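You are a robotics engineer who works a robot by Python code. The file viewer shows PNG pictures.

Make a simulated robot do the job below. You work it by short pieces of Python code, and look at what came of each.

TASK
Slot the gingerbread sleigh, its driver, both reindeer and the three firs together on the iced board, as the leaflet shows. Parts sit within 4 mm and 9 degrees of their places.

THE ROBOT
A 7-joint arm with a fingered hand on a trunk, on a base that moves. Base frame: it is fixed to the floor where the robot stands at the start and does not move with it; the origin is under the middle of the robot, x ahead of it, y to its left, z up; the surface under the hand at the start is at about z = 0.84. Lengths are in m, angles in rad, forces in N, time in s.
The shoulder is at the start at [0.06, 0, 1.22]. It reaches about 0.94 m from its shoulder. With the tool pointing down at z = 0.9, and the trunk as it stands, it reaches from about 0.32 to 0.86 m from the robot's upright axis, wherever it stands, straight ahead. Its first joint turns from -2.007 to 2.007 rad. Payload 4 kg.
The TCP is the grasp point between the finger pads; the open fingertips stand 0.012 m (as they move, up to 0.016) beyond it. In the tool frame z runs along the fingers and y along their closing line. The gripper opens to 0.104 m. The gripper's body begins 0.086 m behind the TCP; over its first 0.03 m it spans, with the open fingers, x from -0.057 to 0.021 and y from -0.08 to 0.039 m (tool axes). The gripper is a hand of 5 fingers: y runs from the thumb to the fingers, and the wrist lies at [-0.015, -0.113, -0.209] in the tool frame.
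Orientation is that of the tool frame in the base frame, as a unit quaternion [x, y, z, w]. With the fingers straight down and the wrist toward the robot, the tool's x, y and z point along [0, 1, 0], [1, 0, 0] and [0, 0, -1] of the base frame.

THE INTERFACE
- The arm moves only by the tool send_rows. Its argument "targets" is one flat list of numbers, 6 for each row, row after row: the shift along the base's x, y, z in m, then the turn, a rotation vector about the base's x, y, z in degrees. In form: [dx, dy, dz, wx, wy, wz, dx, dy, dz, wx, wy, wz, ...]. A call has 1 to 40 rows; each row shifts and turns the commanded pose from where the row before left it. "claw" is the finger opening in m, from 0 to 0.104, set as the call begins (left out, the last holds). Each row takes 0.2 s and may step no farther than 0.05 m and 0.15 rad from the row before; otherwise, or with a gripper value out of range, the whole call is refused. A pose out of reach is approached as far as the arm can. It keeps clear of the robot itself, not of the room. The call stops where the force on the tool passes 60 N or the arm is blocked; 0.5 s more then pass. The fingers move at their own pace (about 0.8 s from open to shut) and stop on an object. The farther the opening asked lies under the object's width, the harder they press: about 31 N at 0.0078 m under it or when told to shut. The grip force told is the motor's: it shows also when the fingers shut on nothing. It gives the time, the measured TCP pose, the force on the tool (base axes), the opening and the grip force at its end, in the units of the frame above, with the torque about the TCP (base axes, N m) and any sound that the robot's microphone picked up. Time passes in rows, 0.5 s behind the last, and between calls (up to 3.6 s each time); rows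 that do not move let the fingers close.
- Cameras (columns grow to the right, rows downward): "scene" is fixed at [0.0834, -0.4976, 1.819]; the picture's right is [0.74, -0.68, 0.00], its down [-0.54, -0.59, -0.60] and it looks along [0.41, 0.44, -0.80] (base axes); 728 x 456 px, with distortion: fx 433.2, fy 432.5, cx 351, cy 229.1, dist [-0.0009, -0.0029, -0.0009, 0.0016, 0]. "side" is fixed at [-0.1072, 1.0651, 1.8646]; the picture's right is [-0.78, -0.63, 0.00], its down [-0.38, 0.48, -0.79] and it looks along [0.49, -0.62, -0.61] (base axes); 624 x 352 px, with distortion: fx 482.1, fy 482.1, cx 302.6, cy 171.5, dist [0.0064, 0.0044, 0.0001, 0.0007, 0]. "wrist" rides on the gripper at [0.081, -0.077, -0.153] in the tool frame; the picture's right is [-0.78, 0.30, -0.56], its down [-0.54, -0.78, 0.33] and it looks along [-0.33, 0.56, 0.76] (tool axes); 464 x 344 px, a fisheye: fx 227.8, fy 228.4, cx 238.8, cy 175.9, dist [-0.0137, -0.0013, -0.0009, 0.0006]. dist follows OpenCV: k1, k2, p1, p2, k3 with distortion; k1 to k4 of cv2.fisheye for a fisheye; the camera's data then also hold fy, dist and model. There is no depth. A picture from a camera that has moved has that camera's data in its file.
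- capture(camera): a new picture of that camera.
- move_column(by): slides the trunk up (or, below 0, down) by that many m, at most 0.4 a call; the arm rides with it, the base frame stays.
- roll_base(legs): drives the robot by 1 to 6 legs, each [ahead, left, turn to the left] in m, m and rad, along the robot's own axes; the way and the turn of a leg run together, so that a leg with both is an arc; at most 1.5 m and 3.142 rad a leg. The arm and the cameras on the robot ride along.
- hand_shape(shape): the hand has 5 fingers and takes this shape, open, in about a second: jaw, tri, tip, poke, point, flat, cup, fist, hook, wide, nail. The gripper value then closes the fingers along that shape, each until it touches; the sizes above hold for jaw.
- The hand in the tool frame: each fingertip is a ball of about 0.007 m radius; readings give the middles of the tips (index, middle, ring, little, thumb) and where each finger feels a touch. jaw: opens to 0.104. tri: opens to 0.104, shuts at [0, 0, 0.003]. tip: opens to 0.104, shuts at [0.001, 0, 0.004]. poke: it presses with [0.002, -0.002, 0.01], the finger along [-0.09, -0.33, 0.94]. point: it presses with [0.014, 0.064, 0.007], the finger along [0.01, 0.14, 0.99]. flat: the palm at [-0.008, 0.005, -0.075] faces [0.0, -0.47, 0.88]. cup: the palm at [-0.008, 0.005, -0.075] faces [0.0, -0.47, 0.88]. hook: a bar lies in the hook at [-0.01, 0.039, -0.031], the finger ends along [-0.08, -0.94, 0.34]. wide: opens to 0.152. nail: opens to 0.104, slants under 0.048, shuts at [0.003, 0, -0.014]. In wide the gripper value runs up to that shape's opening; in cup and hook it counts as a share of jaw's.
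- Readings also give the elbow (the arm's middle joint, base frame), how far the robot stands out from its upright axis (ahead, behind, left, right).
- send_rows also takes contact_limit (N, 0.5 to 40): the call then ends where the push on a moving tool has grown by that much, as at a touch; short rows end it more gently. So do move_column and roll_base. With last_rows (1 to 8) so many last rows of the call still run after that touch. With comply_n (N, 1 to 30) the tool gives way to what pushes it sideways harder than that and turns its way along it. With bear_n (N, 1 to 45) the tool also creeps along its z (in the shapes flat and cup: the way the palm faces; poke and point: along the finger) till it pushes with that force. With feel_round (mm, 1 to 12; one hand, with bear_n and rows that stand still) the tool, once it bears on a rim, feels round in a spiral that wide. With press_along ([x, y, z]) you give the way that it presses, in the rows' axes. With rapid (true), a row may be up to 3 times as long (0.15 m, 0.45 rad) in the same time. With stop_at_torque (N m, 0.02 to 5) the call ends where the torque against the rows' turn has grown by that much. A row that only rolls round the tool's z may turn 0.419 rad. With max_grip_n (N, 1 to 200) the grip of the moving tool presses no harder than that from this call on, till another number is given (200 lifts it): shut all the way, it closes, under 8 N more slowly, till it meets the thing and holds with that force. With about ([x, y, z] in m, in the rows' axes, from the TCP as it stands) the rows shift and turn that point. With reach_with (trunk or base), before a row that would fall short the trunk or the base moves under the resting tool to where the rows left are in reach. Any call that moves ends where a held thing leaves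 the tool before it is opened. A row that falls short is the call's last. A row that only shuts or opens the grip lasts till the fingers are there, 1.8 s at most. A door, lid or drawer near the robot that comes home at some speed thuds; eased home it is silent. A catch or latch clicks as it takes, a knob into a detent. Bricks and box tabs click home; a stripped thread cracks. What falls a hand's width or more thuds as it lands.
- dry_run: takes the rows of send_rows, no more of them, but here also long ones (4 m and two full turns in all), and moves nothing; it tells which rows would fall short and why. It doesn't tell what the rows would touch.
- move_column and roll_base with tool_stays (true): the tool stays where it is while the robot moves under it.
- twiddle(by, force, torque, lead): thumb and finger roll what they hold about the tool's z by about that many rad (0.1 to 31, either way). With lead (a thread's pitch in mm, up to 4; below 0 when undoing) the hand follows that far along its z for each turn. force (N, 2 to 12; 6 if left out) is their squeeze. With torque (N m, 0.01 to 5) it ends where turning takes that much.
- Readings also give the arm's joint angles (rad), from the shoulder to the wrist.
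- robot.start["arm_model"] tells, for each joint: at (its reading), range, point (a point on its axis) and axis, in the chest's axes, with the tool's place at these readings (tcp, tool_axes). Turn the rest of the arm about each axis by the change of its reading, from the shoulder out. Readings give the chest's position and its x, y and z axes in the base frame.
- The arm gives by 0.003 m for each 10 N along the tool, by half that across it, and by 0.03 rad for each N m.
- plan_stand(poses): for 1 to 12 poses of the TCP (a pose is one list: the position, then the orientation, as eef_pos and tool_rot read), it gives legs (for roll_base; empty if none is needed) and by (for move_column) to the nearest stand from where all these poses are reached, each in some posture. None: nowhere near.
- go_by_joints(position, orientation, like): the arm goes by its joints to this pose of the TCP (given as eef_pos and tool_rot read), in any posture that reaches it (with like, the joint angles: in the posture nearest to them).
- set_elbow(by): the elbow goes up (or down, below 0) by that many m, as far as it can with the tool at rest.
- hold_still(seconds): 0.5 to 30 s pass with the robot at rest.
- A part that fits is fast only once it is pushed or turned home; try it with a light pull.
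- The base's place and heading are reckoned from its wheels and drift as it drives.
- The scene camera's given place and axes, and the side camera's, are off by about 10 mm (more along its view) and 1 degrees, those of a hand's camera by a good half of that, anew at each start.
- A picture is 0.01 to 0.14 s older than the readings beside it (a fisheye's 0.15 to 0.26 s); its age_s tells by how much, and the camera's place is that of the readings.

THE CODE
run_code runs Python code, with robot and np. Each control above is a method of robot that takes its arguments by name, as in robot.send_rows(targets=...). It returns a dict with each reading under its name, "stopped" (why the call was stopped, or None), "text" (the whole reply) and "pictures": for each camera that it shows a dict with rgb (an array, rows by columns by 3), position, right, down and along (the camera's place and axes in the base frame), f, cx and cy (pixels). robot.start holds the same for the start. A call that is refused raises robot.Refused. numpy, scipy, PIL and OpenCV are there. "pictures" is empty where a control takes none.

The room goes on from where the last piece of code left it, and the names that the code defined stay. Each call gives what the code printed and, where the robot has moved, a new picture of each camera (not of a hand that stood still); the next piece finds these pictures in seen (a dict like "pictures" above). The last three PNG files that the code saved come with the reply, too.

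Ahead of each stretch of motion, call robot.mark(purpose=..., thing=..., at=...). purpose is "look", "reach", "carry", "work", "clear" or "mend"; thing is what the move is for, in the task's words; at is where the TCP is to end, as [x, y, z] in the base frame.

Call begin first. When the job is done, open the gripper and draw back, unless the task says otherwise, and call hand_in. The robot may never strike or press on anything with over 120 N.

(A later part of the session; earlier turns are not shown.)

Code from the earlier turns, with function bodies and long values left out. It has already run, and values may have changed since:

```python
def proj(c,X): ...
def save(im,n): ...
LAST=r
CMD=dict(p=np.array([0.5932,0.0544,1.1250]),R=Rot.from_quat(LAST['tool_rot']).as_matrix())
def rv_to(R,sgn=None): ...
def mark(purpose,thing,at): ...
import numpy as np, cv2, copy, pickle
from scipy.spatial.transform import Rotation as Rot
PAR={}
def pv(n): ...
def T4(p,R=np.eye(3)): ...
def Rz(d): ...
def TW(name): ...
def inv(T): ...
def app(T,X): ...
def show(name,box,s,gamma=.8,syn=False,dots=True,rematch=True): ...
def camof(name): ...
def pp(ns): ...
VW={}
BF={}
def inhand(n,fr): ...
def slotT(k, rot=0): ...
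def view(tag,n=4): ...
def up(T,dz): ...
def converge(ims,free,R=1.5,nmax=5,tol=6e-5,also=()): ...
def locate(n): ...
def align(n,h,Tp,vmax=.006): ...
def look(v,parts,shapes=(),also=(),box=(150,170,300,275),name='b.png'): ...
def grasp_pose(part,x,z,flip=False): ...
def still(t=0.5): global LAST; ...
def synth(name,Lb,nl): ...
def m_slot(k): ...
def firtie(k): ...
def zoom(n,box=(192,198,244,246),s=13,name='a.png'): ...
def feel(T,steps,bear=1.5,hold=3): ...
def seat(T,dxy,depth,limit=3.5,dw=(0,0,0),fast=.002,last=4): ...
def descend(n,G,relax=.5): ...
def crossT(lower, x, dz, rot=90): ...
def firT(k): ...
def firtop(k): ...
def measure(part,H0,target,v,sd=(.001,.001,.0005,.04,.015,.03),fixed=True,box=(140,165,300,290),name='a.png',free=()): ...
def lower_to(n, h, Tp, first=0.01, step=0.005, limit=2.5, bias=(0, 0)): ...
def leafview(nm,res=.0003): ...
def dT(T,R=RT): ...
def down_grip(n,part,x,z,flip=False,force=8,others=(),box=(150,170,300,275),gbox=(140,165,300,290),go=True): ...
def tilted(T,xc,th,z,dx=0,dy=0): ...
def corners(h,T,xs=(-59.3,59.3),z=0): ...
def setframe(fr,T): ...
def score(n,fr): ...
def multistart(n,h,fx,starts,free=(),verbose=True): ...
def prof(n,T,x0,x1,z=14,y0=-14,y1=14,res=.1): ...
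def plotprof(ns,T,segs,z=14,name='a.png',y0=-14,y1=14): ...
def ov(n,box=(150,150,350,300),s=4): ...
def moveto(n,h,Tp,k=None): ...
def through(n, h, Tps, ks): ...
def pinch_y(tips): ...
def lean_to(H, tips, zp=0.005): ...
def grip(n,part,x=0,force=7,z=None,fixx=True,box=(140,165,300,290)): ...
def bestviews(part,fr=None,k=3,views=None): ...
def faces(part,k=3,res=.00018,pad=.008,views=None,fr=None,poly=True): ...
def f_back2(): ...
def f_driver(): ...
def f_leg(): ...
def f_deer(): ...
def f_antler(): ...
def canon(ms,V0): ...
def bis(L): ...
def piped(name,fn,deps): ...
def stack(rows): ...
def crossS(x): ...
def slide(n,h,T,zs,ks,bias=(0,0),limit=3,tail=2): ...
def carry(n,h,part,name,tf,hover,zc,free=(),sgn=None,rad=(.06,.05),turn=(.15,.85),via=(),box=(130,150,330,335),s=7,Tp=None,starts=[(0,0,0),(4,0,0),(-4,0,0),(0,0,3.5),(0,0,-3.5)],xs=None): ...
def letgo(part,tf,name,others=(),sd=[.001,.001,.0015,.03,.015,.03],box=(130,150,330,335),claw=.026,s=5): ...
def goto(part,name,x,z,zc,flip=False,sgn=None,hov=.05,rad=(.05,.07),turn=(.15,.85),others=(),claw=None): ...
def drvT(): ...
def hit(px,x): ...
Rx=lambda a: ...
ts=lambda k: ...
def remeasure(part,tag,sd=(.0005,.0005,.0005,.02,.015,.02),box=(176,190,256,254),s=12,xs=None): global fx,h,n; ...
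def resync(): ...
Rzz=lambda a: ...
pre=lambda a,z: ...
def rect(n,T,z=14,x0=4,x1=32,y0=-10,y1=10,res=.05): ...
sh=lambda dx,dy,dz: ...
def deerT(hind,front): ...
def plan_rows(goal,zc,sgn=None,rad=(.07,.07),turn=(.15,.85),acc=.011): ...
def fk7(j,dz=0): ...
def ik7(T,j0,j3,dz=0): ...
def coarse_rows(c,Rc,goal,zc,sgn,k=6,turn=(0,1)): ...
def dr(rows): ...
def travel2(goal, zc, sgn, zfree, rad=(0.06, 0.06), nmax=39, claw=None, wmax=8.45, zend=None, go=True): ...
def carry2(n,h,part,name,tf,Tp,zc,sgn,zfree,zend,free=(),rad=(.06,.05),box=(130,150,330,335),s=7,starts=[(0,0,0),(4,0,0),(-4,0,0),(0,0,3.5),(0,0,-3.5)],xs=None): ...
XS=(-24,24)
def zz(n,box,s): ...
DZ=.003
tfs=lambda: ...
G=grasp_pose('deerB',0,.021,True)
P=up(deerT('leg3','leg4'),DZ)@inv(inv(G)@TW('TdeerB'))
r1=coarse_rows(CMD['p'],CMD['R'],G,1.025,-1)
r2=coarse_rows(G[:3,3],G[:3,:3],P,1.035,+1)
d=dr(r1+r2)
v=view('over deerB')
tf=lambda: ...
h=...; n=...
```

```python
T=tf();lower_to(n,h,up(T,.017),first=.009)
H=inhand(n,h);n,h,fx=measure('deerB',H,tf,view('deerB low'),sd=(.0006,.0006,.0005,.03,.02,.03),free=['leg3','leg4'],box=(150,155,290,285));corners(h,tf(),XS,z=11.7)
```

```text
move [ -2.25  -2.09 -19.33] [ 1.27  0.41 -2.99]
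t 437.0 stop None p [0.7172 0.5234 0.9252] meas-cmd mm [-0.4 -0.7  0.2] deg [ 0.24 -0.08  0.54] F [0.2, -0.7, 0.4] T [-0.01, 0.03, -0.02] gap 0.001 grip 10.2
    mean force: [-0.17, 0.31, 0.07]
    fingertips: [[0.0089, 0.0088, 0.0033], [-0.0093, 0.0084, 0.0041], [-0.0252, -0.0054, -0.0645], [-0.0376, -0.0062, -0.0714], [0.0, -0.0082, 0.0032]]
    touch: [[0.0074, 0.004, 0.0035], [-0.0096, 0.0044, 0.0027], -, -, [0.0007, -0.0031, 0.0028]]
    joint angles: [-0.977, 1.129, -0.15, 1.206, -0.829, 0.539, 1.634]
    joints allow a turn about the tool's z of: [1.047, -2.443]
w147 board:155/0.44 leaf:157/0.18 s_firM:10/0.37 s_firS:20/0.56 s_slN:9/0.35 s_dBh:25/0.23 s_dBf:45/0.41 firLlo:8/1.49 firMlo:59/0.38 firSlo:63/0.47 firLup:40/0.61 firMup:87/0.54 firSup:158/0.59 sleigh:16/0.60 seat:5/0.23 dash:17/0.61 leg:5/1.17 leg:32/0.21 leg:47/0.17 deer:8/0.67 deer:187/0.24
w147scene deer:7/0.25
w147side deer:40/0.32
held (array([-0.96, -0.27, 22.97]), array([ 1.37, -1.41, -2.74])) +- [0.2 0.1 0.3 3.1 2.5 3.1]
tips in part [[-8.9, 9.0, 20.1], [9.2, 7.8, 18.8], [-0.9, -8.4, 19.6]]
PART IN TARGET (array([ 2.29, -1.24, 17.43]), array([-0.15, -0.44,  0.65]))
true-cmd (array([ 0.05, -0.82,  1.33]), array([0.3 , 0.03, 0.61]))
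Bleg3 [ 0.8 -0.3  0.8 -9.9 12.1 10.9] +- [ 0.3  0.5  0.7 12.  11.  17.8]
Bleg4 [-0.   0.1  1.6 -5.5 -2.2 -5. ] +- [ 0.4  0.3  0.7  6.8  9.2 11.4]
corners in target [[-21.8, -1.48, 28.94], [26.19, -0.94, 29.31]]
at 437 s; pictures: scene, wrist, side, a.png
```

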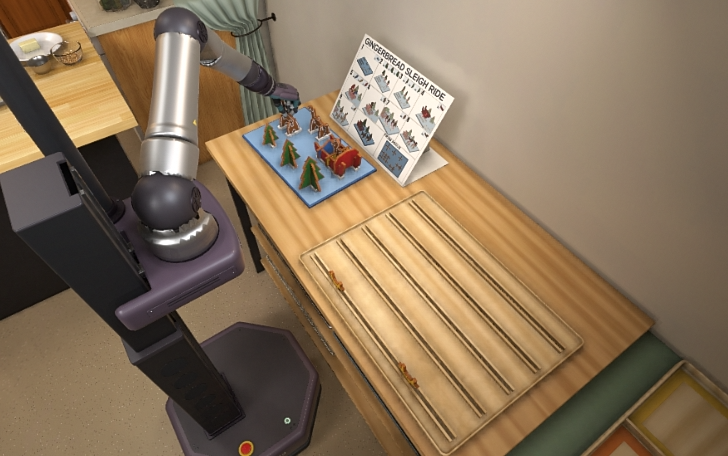

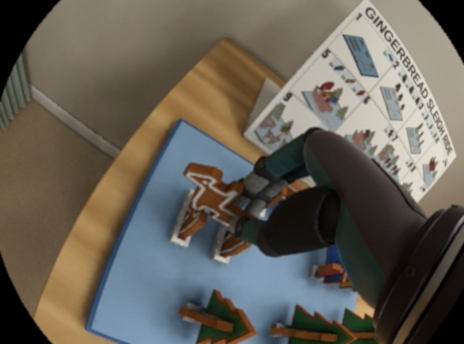

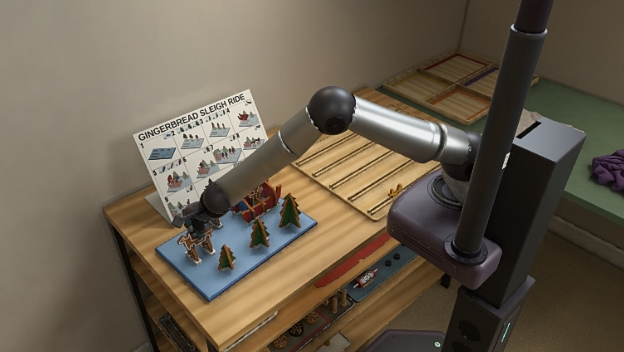

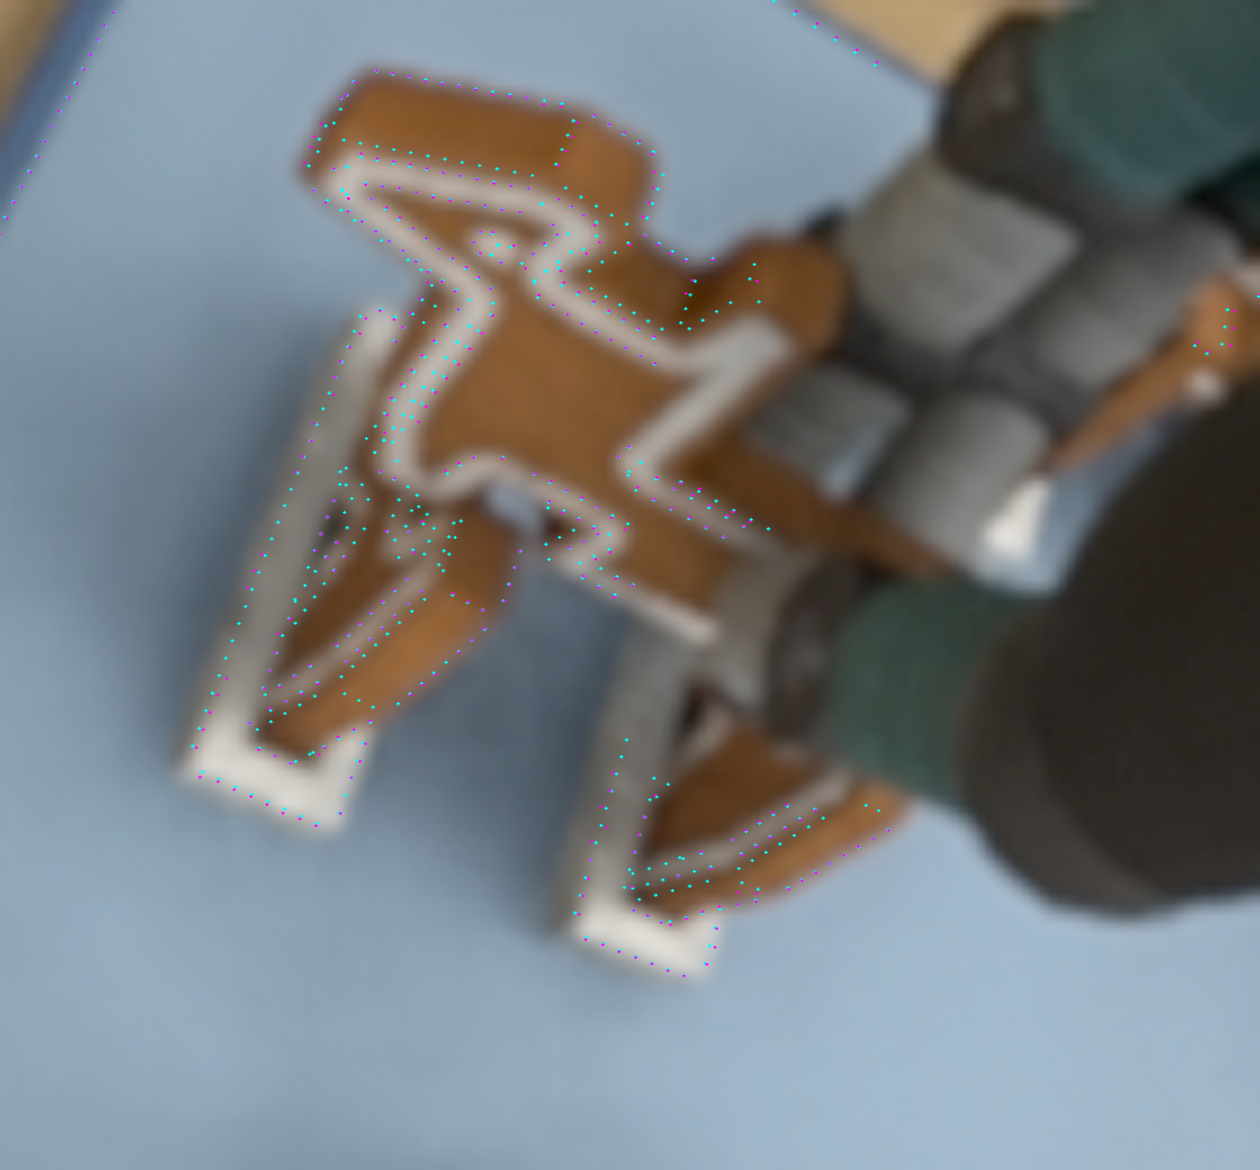

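```python
T=tf();slide(n,h,T,[15.5,7,-2.5],[2,3,3],bias=(.7,-.25),limit=3.2)
if LAST['stopped']: resync()
H=inhand(n,h);n,h,fx=measure('deerB',H,tf,view('deerB in'),sd=(.0006,.0006,.0005,.03,.02,.03),free=['leg3','leg4'],box=(150,155,290,285));corners(h,tf(),XS,z=11.7)
```

```text
leg [ 1.1   1.29 -1.92] [ 0.42 -0.2  -0.65]
  leg [-0.    0.01 -8.5 ] [0. 0. 0.]
  leg [-0.    0.01 -9.5 ] [0. 0. 0.]
t 439.7 stop stopped in row 10: the force on the tool changed by as much as was asked; the commanded pose now lies on the row's line, as far along as the tool got p [0.7184 0.5264 0.9086] meas-cmd mm [  0.8   2.3 -16.4] deg [ 0.46 -0.51 -0.03] F [0.7, -0.2, 1.8] T [0.01, -0.03, 0.02] gap 0.0027 grip 9.5
    mean force: [1.45, 0.0, 2.67]
    fingertips: [[0.008, 0.0079, 0.0039], [-0.0093, 0.009, 0.0029], [-0.0252, -0.0054, -0.0645], [-0.0376, -0.0062, -0.0714], [-0.0008, -0.0088, 0.0035]]
    touch: [[0.0086, 0.0022, 0.0046], [-0.0101, 0.0045, 0.0028], -, -, [0.0001, -0.0033, 0.003]]
    joint angles: [-0.991, 1.169, -0.171, 1.187, -0.831, 0.522, 1.67]
    joints allow a turn about the tool's z of: [1.047, -0.873]
    stopped in row 10: the force on the tool changed by as much as was asked; the commanded pose now lies on the row's line, as far along as the tool got
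w148 board:149/0.32 leaf:148/0.16 s_firM:9/0.61 s_firS:17/0.38 s_slN:8/0.35 s_dBh:21/0.30 s_dBf:35/0.27 firMlo:65/0.40 firSlo:61/0.49 firLup:23/0.59 firMup:100/0.49 firSup:135/0.78 sleigh:1/0.04 dash:1/0.20 leg:5/1.15 leg:18/0.15 leg:66/0.18 deer:3/0.59 deer:159/0.24
w148scene deer:3/1.68
w148side deer:41/0.09
held (array([-1.34,  0.08, 22.83]), array([ 0.44, -1.96, -2.75])) +- [0.2 0.2 0.3 4.1 3.1 3.5]
tips in part [[-8.3, 8.1, 19.3], [9.1, 8.4, 19.7], [-0.3, -9.0, 19.3]]
PART IN TARGET (array([-0.08, -0.43, -0.12]), array([ 1.03, -0.72, -0.91]))
true-cmd (array([-0.76, -0.5 ,  0.4 ]), array([0.11, 0.23, 0.68]))
Bleg3 [  0.7   0.2   2.4 -22.4  12.7  21.1] +- [ 0.3  0.5  0.5 15.3  9.9 20.9]
Bleg4 [  0.3   0.6   0.7 -22.3  10.6  -1.5] +- [ 0.4  0.3  0.8  6.9  9.9 10.5]
corners in target [[-24.23, -0.25, 11.28], [23.76, -1.02, 11.88]]
at 440 s; pictures: scene, wrist, side, a.png
```

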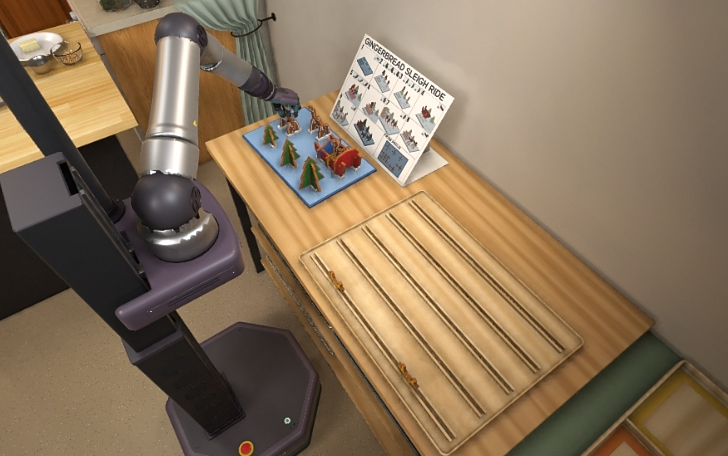

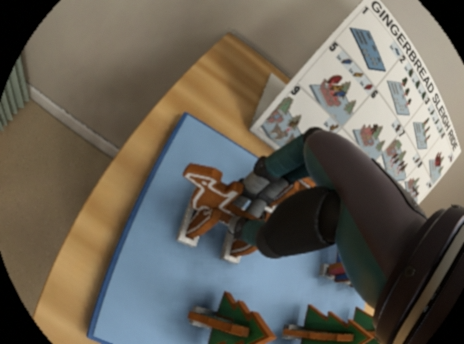

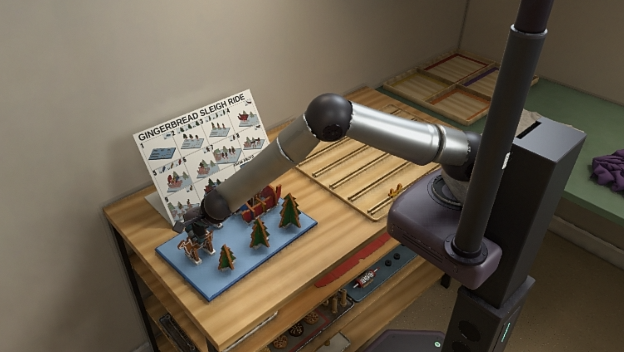

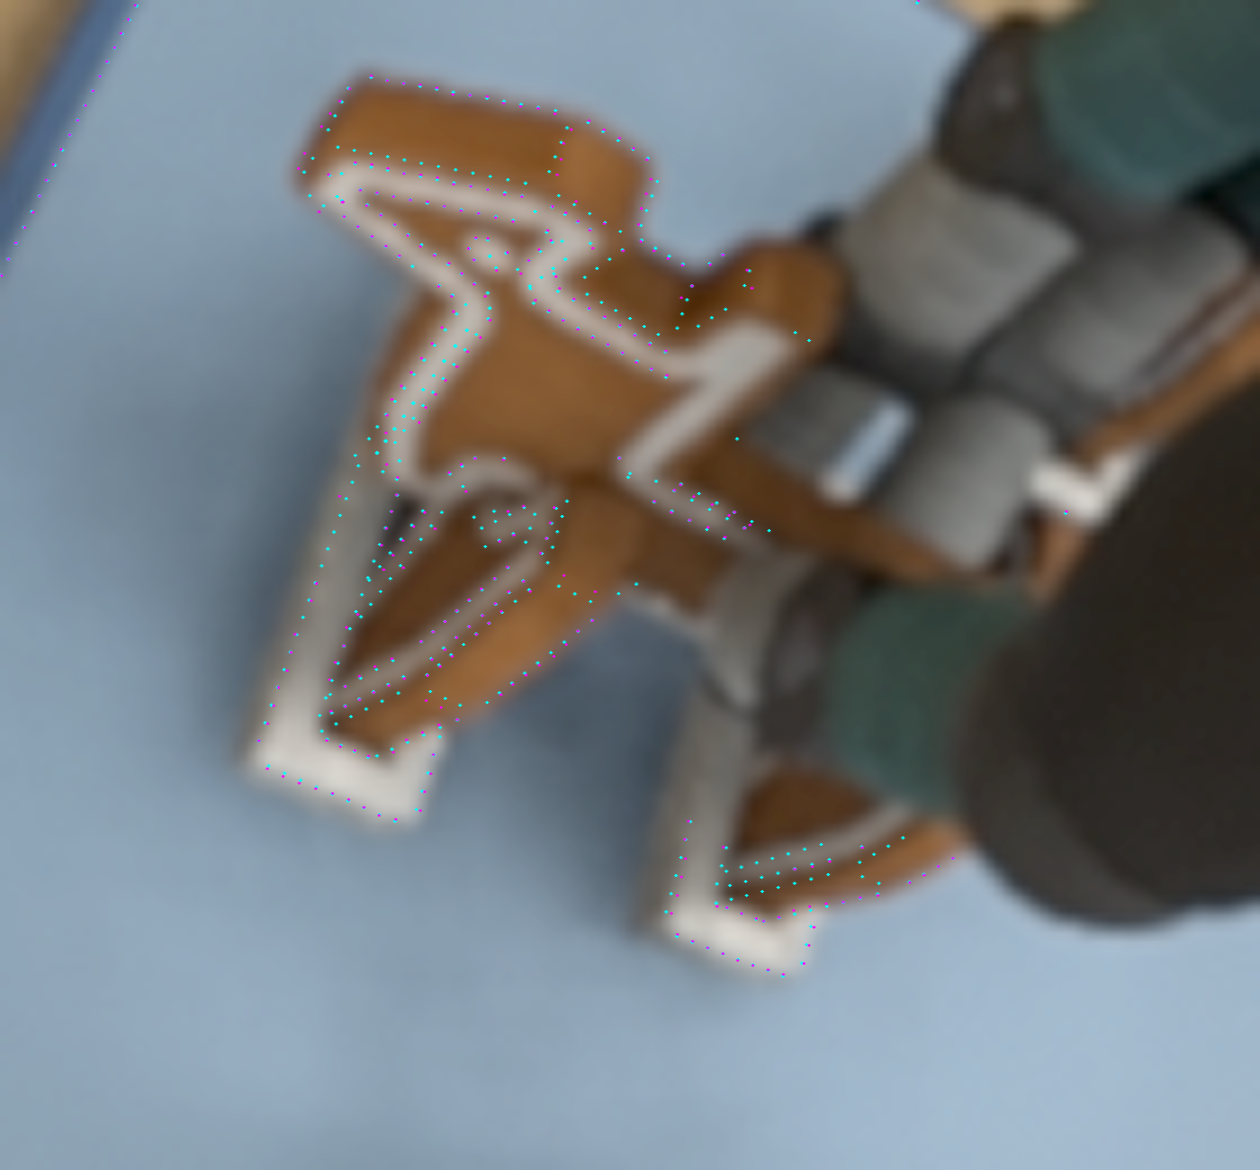

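```python
n,p,w=letgo('deerB',tf,'second reindeer body',claw=.02,box=(150,155,300,285),s=9,others=['leg3','leg4'])
for k,a,b in (('deerA','dAh','dAf'),('deerB','dBh','dBf')):
    mid=(slotT(a)[:3,3]+slotT(b)[:3,3])/2;print(k,dT(TW(BF[k]),np.eye(3)),'from slots mid',((TW(BF[k])[:3,3]-mid)*1e3).round(1))
```

```text
t 441.3 stop None p [0.7184 0.5263 0.9083] meas-cmd mm [-0.2  0.8 -0.3] deg [0.  0.  0.5] F [0.4, 0.7, -0.4] T [-0.03, -0.02, 0.02] gap 0.0185 grip 0.2
    mean force: [0.3, 0.15, 0.3]
    fingertips: [[0.0098, 0.0172, 0.0044], [-0.0092, 0.0165, 0.0045], [-0.025, -0.0066, -0.056], [-0.0366, -0.0077, -0.0615], [-0.0001, -0.0184, 0.0029]]
    joint angles: [-0.991, 1.171, -0.171, 1.187, -0.831, 0.522, 1.67]
    joints allow a turn about the tool's z of: [1.047, -0.873]
RELEASED deerB [ 0.13 -1.17  0.75] [ 0.19 -0.01 -0.37] score 189.0
deerA (array([782.79, 440.32, 885.39]), array([  0.21,  -0.24, -94.95])) from slots mid [ 0.5  1.1 33.4]
deerB (array([718.31, 524.8 , 886.  ]), array([  0.15,  -0.12, -94.96])) from slots mid [-1.5 -0.3 34. ]
at 441 s; pictures: scene, wrist, side, a.png
```

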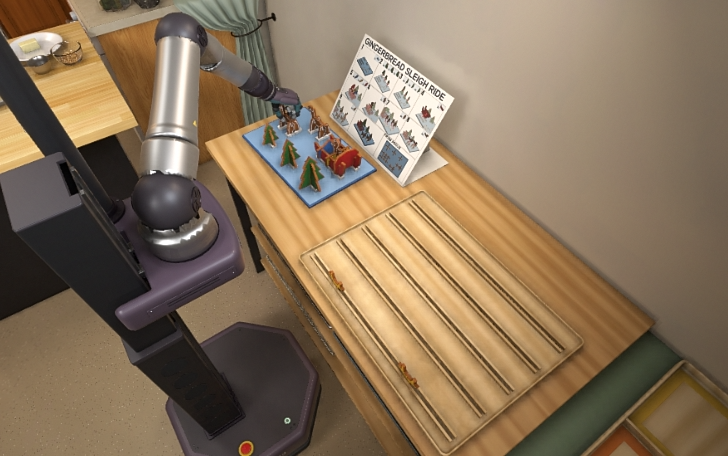

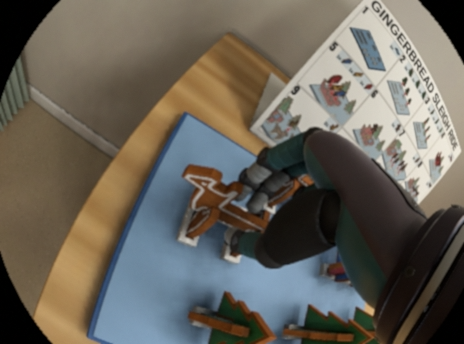

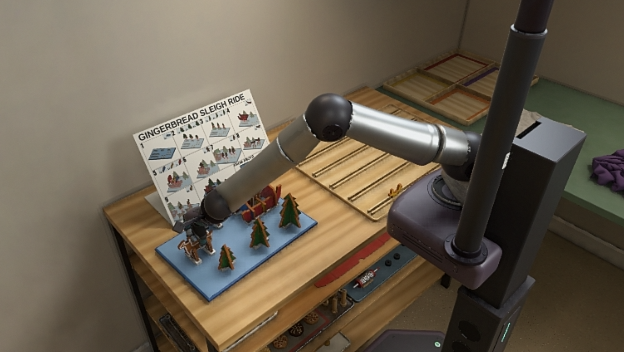

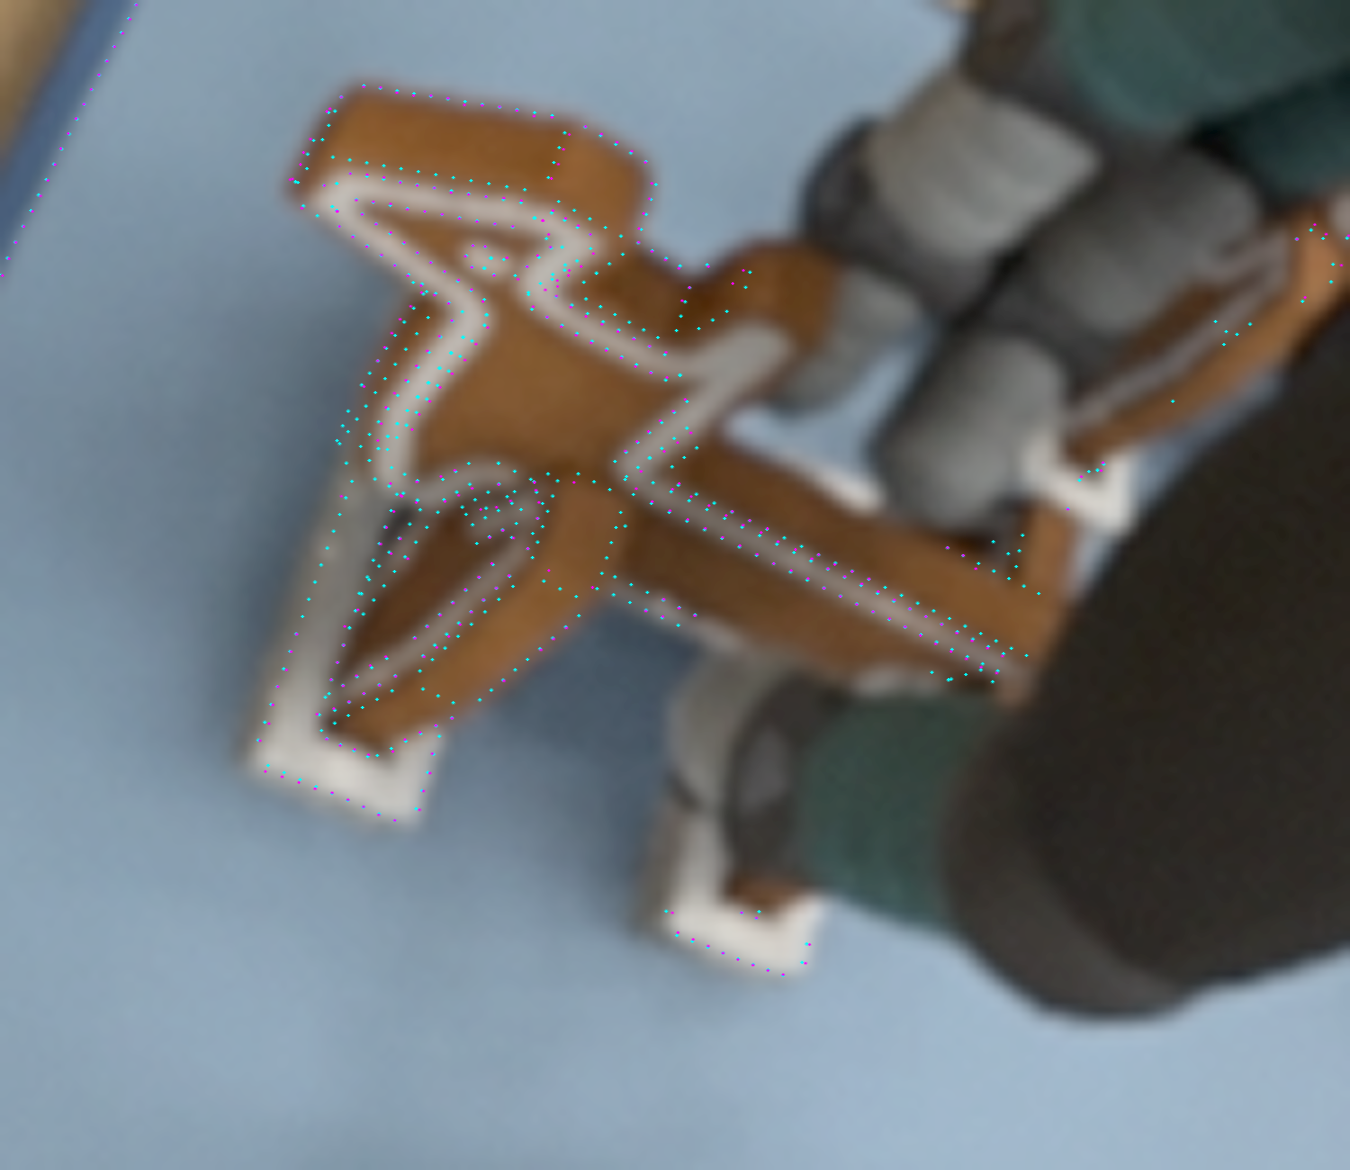

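```python
old=pv('antler').copy();vs=['w112','w121','w122','w144','w145']
print(PAR['antler']['sd'])
converge(vs,['antler','Tant1','Tant2'],nmax=3);print((old*1e3).round(1));print((pv('antler')*1e3).round(1));pp(['Tant1','Tant2'])
c=camof('w145');u=proj(c,app(TW('Tant2'),np.array([[0,0,.022]])))[0].astype(int);c2=camof('w122');u2=proj(c2,app(TW('Tant2'),np.array([[0,0,.022]])))[0].astype(int)
b=lambda u:(u[0]-45,u[1]-35,u[0]+45,u[1]+35)
save(np.vstack([np.hstack([show(k,b(uu),10,gamma=.7,dots=True,rematch=False),show(k,b(uu),10,gamma=.7,syn=True,dots=False,rematch=False)]) for k,uu in (('w145',u),('w122',u2))]),'a.png')
_gp=grasp_pose
def grasp_pose(part,x,z,flip=False):
    G=_gp(part,x,z,flip)
    if part.startswith('ant'): G=G@T4([0,0,.0036],Rot.from_euler('y',-8,degrees=True).as_matrix())@T4([0,0,-.0036])
    return G
AN=.0085
def antT(deer):
    p=pv('deer');return TW(BF[deer])@T4([p[9],0,p[10]+.0015-AN],Rz(-90))
for a,dn in (('ant1','deerA'),('ant2','deerB')):
    G=grasp_pose(a,-.020,.025);H=inv(G)@TW('T'+a);P=antT(dn)@inv(H)
    print(a,'tips in part',(app(inv(H),np.array([[.009,.007,.004],[-.009,.007,.004],[0,-.008,.003]]))*1e3).round(1).tolist(),'antler x',antT(dn)[:3,0].round(2),'TCP',P[:3,3].round(3))
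    r1=coarse_rows(CMD['p'],CMD['R'],G,1.03,-1 if rv_to(G[:3,:3])[2]<0 else 1);r2=coarse_rows(G[:3,3],G[:3,:3],P,1.04,+1);print(dr(r1+r2))
    print(ik7(P,np.array([-.2,1.2,.5,.8,0,.5,-.8]),.4)[0].round(2))
    box=np.array([[x,y,z] for x in (-.058,.024) for y in (-.068,.05) for z in (-.046,-.129)]+[[-.06,-.15,-.25]]);L=app(inv(TW('leaf')),app(P,box));print((L*1e3).round(0).tolist())
print(pv('ldim'),TW('leaf').round(3))
```

```text
[0.002 0.002 0.002 0.002 0.002 0.002 0.002 0.002 0.002 0.002 0.002 0.002 0.002 0.002 0.002 0.002 0.002]
[ 6.7 11.1 13.2 15.  31.5 23.5 32.8 32.8 22.8 29.4 23.6 44.9 15.  44.6 10.  26.7 22.6]
[ 6.7 13.1 13.5 15.4 31.2 23.1 32.7 32.1 22.7 29.  23.6 44.5 15.2 44.5 10.1 26.6 22.6]
Tant1 [-5.8 -0.2  0.  -1.6  0.  -0.6] +- [0.1 0.1 0.  3.2 0.  1.8]
Tant2 [ 0.3 -0.2  0.  -2.2  0.   0.5] +- [0.  0.1 0.  2.  0.  1. ]
ant1 tips in part [[-11.1, -7.0, 23.3], [-29.0, -7.0, 25.8], [-19.9, 8.0, 25.6]] antler x [-1.    0.09 -0.  ] TCP [0.805 0.475 0.955]
every row is in reach
[-0.35  1.28  0.4   0.81  0.26  0.73 -1.44]
[[-321.0, 135.0, 90.0], [-321.0, 200.0, 141.0], [-439.0, 130.0, 96.0], [-439.0, 195.0, 148.0], [-316.0, 84.0, 154.0], [-315.0, 149.0, 205.0], [-433.0, 80.0, 161.0], [-433.0, 145.0, 212.0], [-238.0, 299.0, 210.0]]
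ant2 tips in part [[-11.1, -7.0, 23.3], [-29.0, -7.0, 25.8], [-19.9, 8.0, 25.6]] antler x [-1.    0.09 -0.  ] TCP [0.741 0.559 0.956]
every row is in reach
[-0.49  1.22  0.4   0.95  0.22  0.57 -1.29]
[[-395.0, 97.0, 156.0], [-394.0, 162.0, 207.0], [-513.0, 93.0, 163.0], [-512.0, 158.0, 214.0], [-389.0, 46.0, 221.0], [-389.0, 112.0, 272.0], [-507.0, 42.0, 227.0], [-507.0, 107.0, 278.0], [-312.0, 262.0, 276.0]]
[ 0.4196417   0.2999274  -0.13848807 -0.03023195  0.01040894  0.07902503] [[-0.153  0.492 -0.857  0.811]
 [-0.988 -0.077  0.132  0.084]
 [-0.001  0.867  0.498  0.848]
 [ 0.     0.     0.     1.   ]]
at 441 s; pictures: scene, wrist, side, a.png
```

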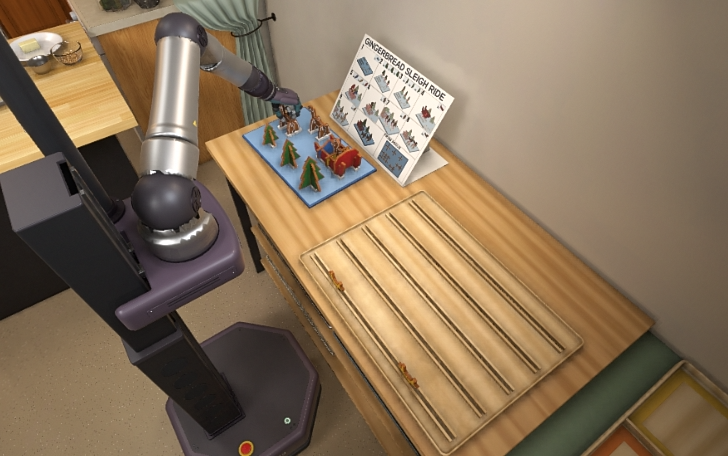

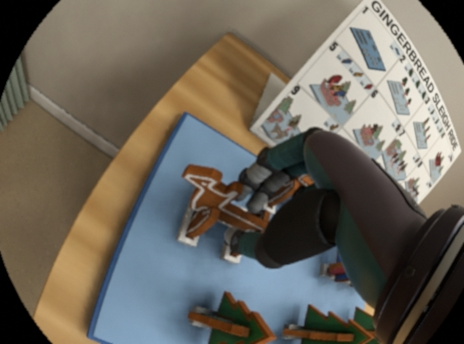

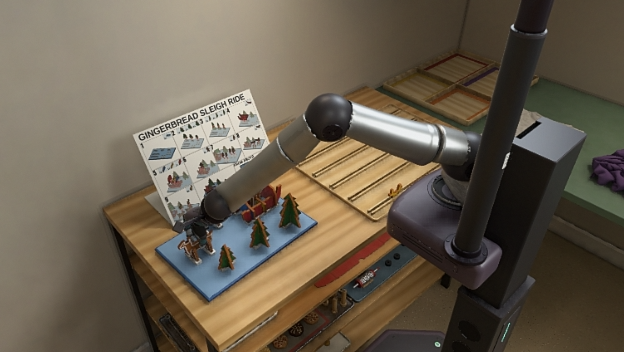

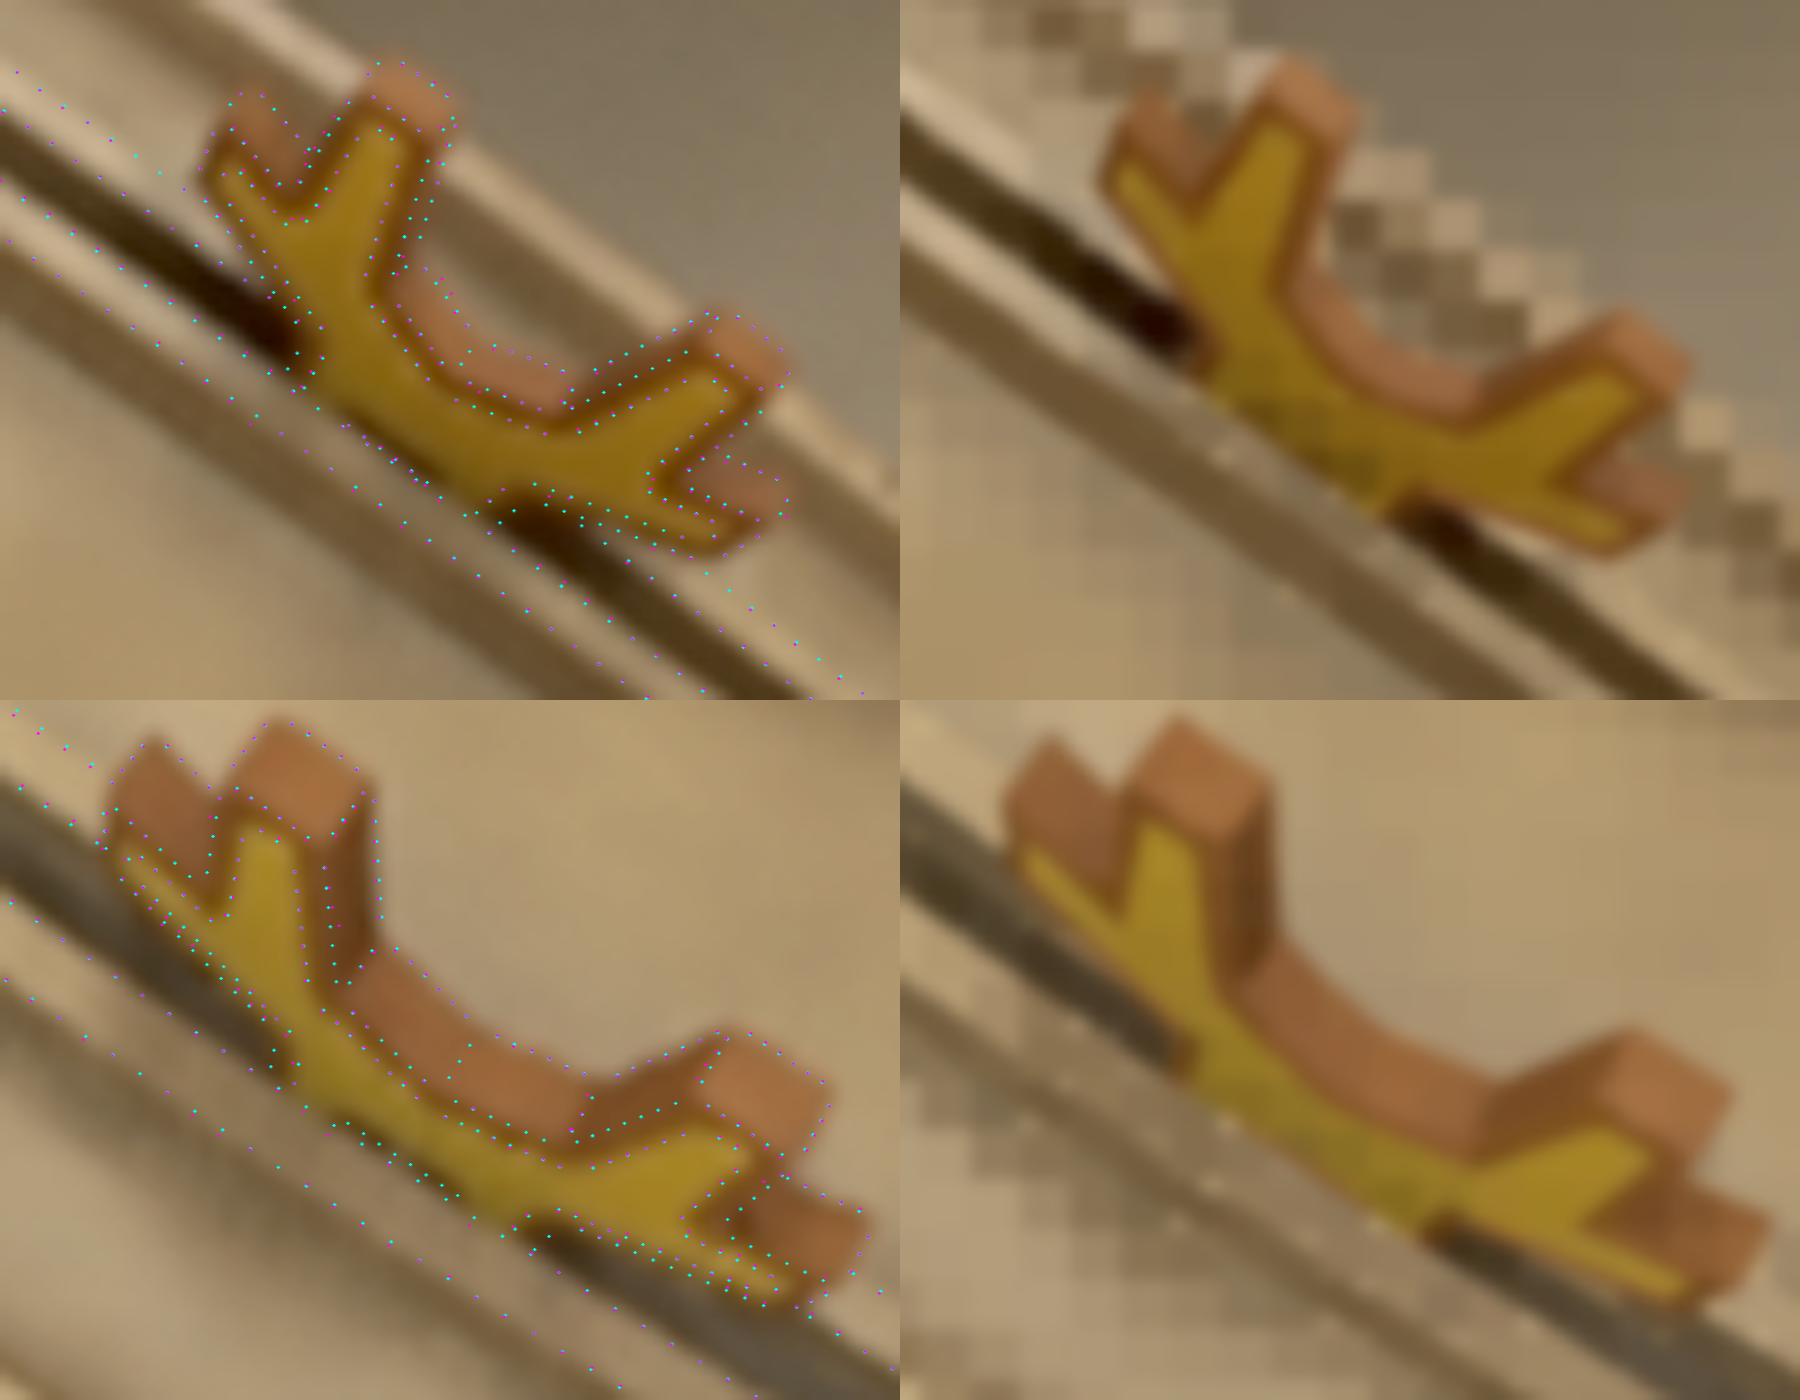

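```python
PAR['antler']['v'][0]=.0085
n=goto('ant1','first antlers',-.020,.025,1.03,rad=(.06,.07),claw=.025)
```

```text
rows 24
t 447.4 stop None p [ 0.4258 -0.0613  0.9269] meas-cmd mm [-0.5 -0.3 -0.4] deg [0.31 0.45 0.43] F [0.3, 0.4, -0.2] T [0.02, -0.02, -0.01] gap 0.0229 grip 0.1
    mean force: [-0.19, -0.01, 0.08]
    fingertips: [[0.0092, 0.0197, 0.0037], [-0.0083, 0.0202, 0.004], [-0.0249, -0.0064, -0.0553], [-0.0366, -0.0077, -0.0615], [-0.0006, -0.0205, 0.0031]]
    joint angles: [-0.269, 1.208, -0.986, 2.471, -0.719, -1.286, 0.644]
    joints allow a turn about the tool's z of: [4.712, -4.712]
w150 board:14/0.17 tray:1047/0.20 antler:138/0.25 antler:46/0.26
true-cmd (array([-1.04, -0.45, -0.28]), array([0.14, 0.19, 0.34]))
Tant1 [-5.8 -0.1  0.  -1.5  0.   0.5] +- [0.2 0.1 0.  3.3 0.  2. ]
at 447 s; pictures: scene, wrist, side, b.png
```

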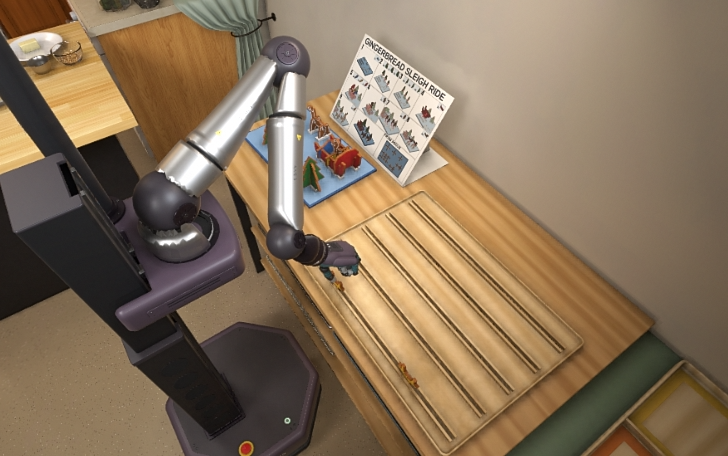

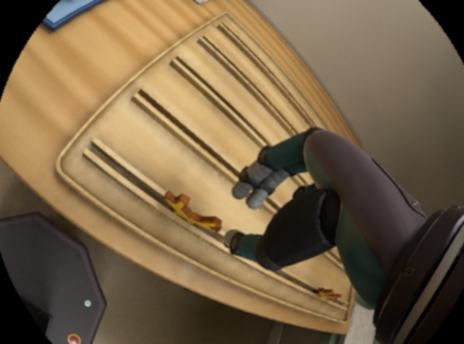

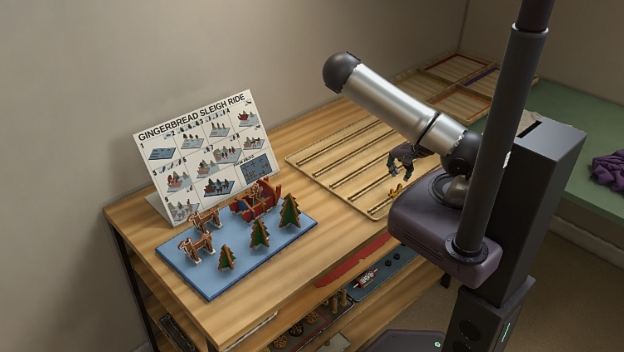

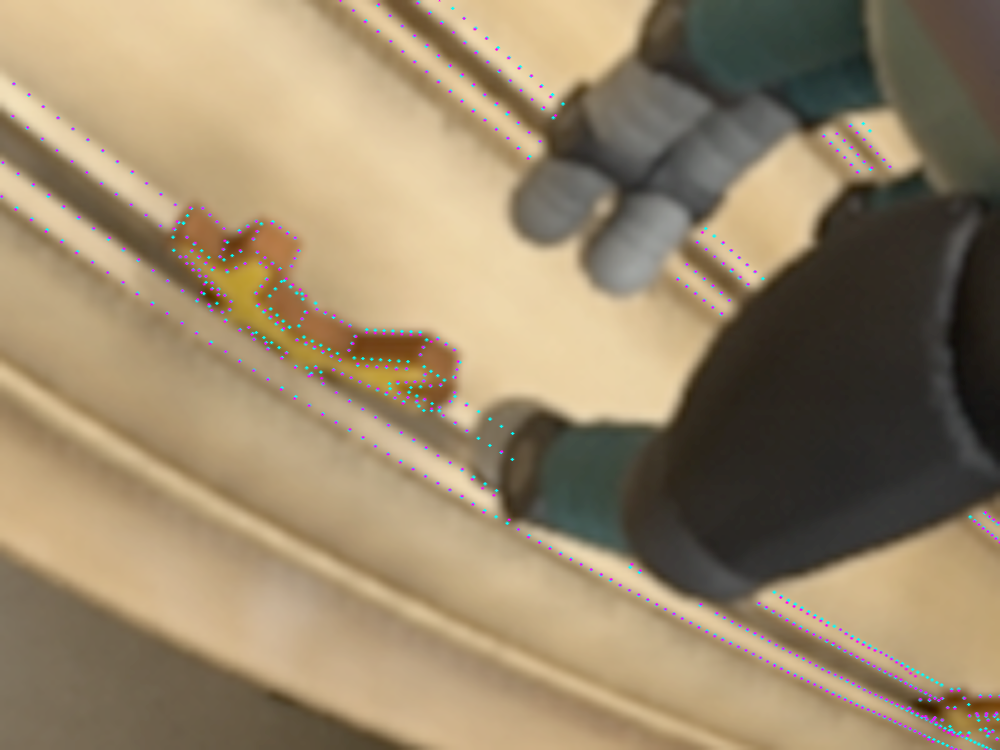

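```python
n,h,fx=down_grip(n,'ant1',-.020,.025,force=10,go=False,box=(150,160,300,275))
print('tips in part',(app(inv(inhand(n,'Tant1')),VW[n]['tips'][[0,1,4]])*1e3).round(1).tolist())
```

```text
down [ -0.2  -0.2 -50.2] [-0.14 -0.19 -0.28]
t 448.7 stop None p [ 0.4256 -0.0599  0.8771] meas-cmd mm [-0.5  1.3  0. ] deg [0.08 0.17 0.58] F [-0.2, 0.2, -0.5] T [0.0, -0.01, 0.01] gap 0.0229 grip 0.1
    mean force: [-0.07, -0.19, -0.11]
    fingertips: [[0.0092, 0.0197, 0.0037], [-0.0083, 0.0202, 0.004], [-0.0249, -0.0064, -0.0553], [-0.0366, -0.0077, -0.0615], [-0.0006, -0.0205, 0.0031]]
    joint angles: [-0.22, 1.354, -0.831, 2.412, -0.532, -1.33, 0.579]
    joints allow a turn about the tool's z of: [4.712, -3.491]
w151 tray:943/0.22 antler:164/0.30 antler:15/0.31
true-cmd (array([-0.8 ,  1.18, -0.21]), array([-0.1 ,  0.07,  0.58]))
Tant1 [-5.6  0.1  0.   2.6  0.   1.9] +- [0.2 0.1 0.  3.2 0.  1.7]
grip point in tool [-1.5 -0.1  3.9] [0.2  8.25 0.14]
tips in part [[-9.3, -19.8, 23.7], [-26.7, -20.3, 25.9], [-19.0, 20.4, 25.6]]
at 449 s; pictures: scene, wrist, side, b.png
```

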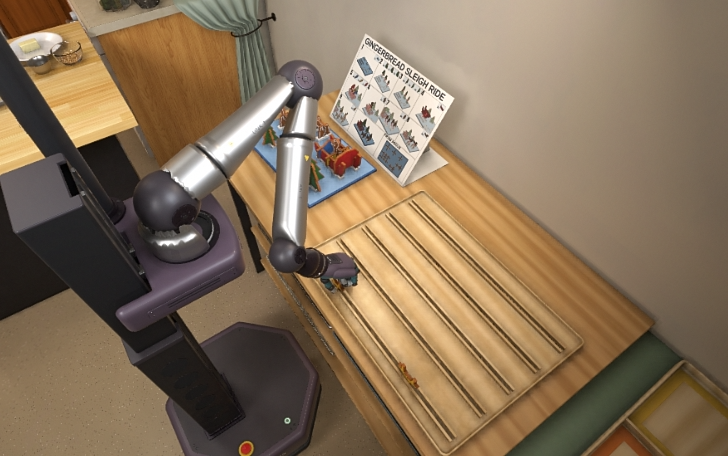

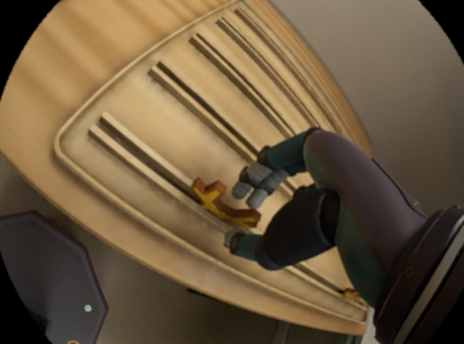

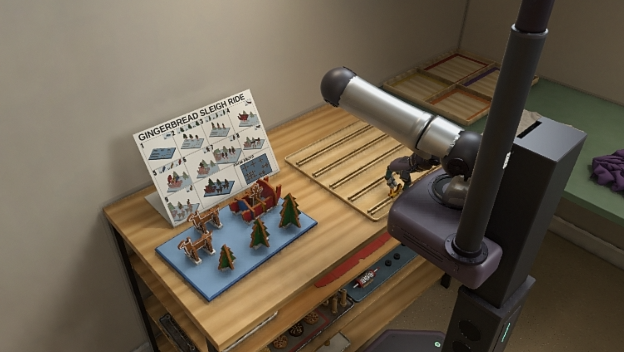

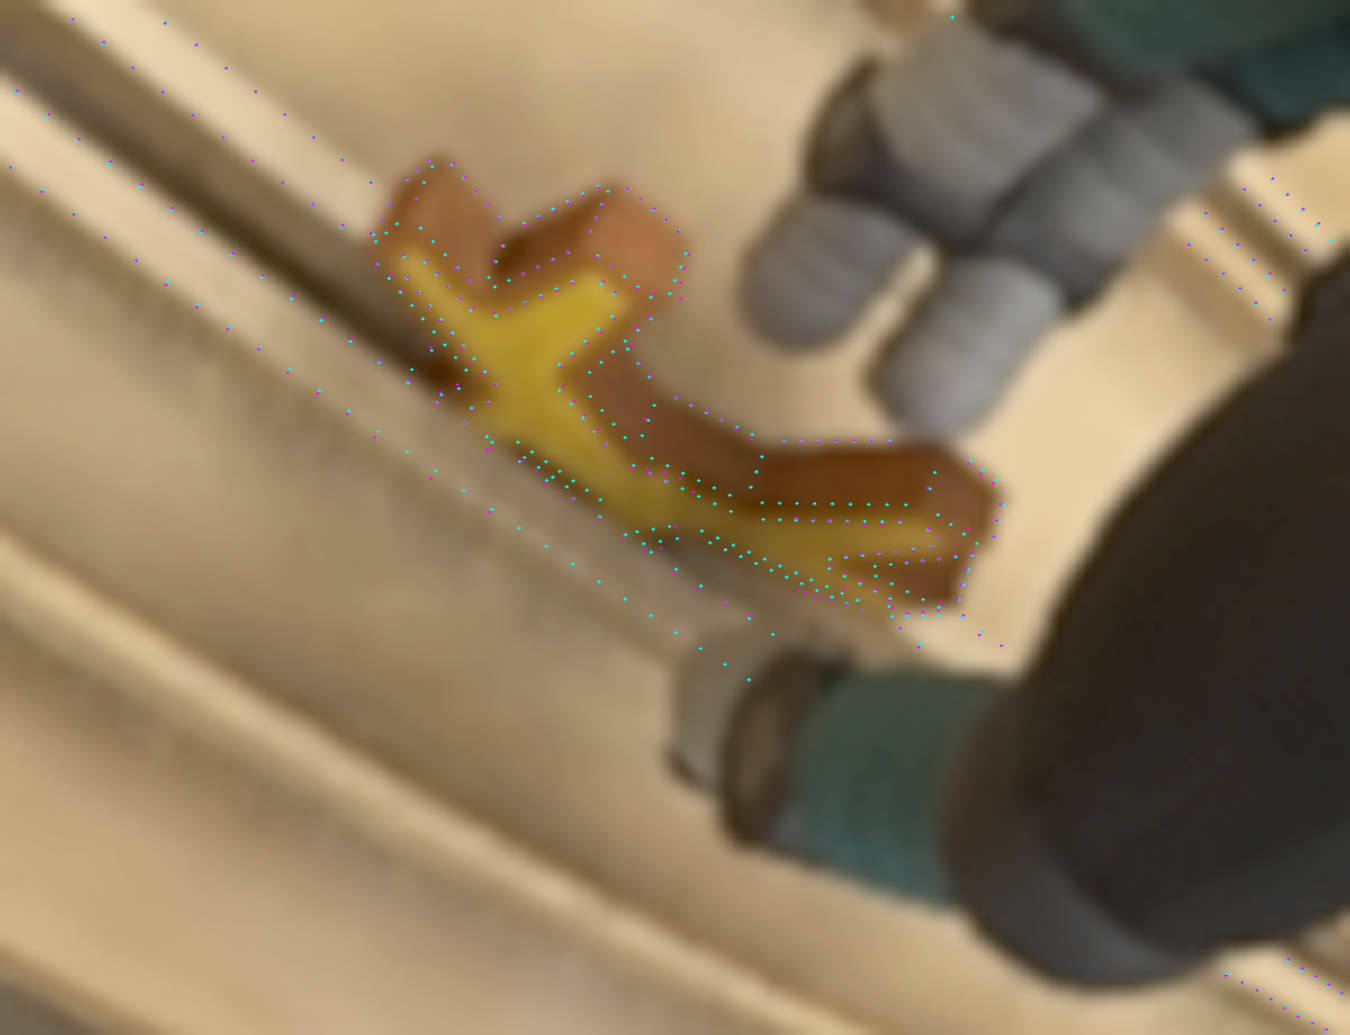

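```python
n,h,fx=grip(n,'ant1',-.020,10,z=.025,box=(160,160,290,275))
```

```text
shift [-0.3 -1.1 -0.1]
t 450.5 stop None p [ 0.4258 -0.062   0.8758] meas-cmd mm [-0.   0.3 -1.1] deg [0.08 0.17 0.58] F [0.1, 0.4, 0.6] T [0.04, 0.03, 0.03] gap 0.0001 grip 10.1
    mean force: [-0.05, 0.2, 0.39]
    fingertips: [[0.0088, 0.0072, 0.0043], [-0.0092, 0.0077, 0.0046], [-0.0251, -0.0068, -0.0607], [-0.0364, -0.0081, -0.0657], [0.0003, -0.0091, 0.0031]]
    touch: [[0.0093, 0.004, 0.0049], [-0.0078, 0.0032, 0.0054], -, -, [-0.0007, -0.0046, 0.0042]]
    joint angles: [-0.213, 1.36, -0.829, 2.405, -0.534, -1.33, 0.578]
    joints allow a turn about the tool's z of: [4.712, -3.316]
w152 tray:993/0.21 antler:14/0.22 antler:63/0.64
held (array([22.69,  0.75, 24.49]), array([-1.57,  7.85, -0.84])) +- [0.3 0.3 0.4 9.4 6.1 6.4]
tips in part [[-11.1, -6.8, 21.7], [-29.0, -7.1, 23.9], [-19.1, 9.5, 24.5]]
true-cmd (array([-0.08, -0.03, -1.89]), array([-0.1 ,  0.06,  0.62]))
at 451 s; pictures: scene, wrist, side, a.png
```

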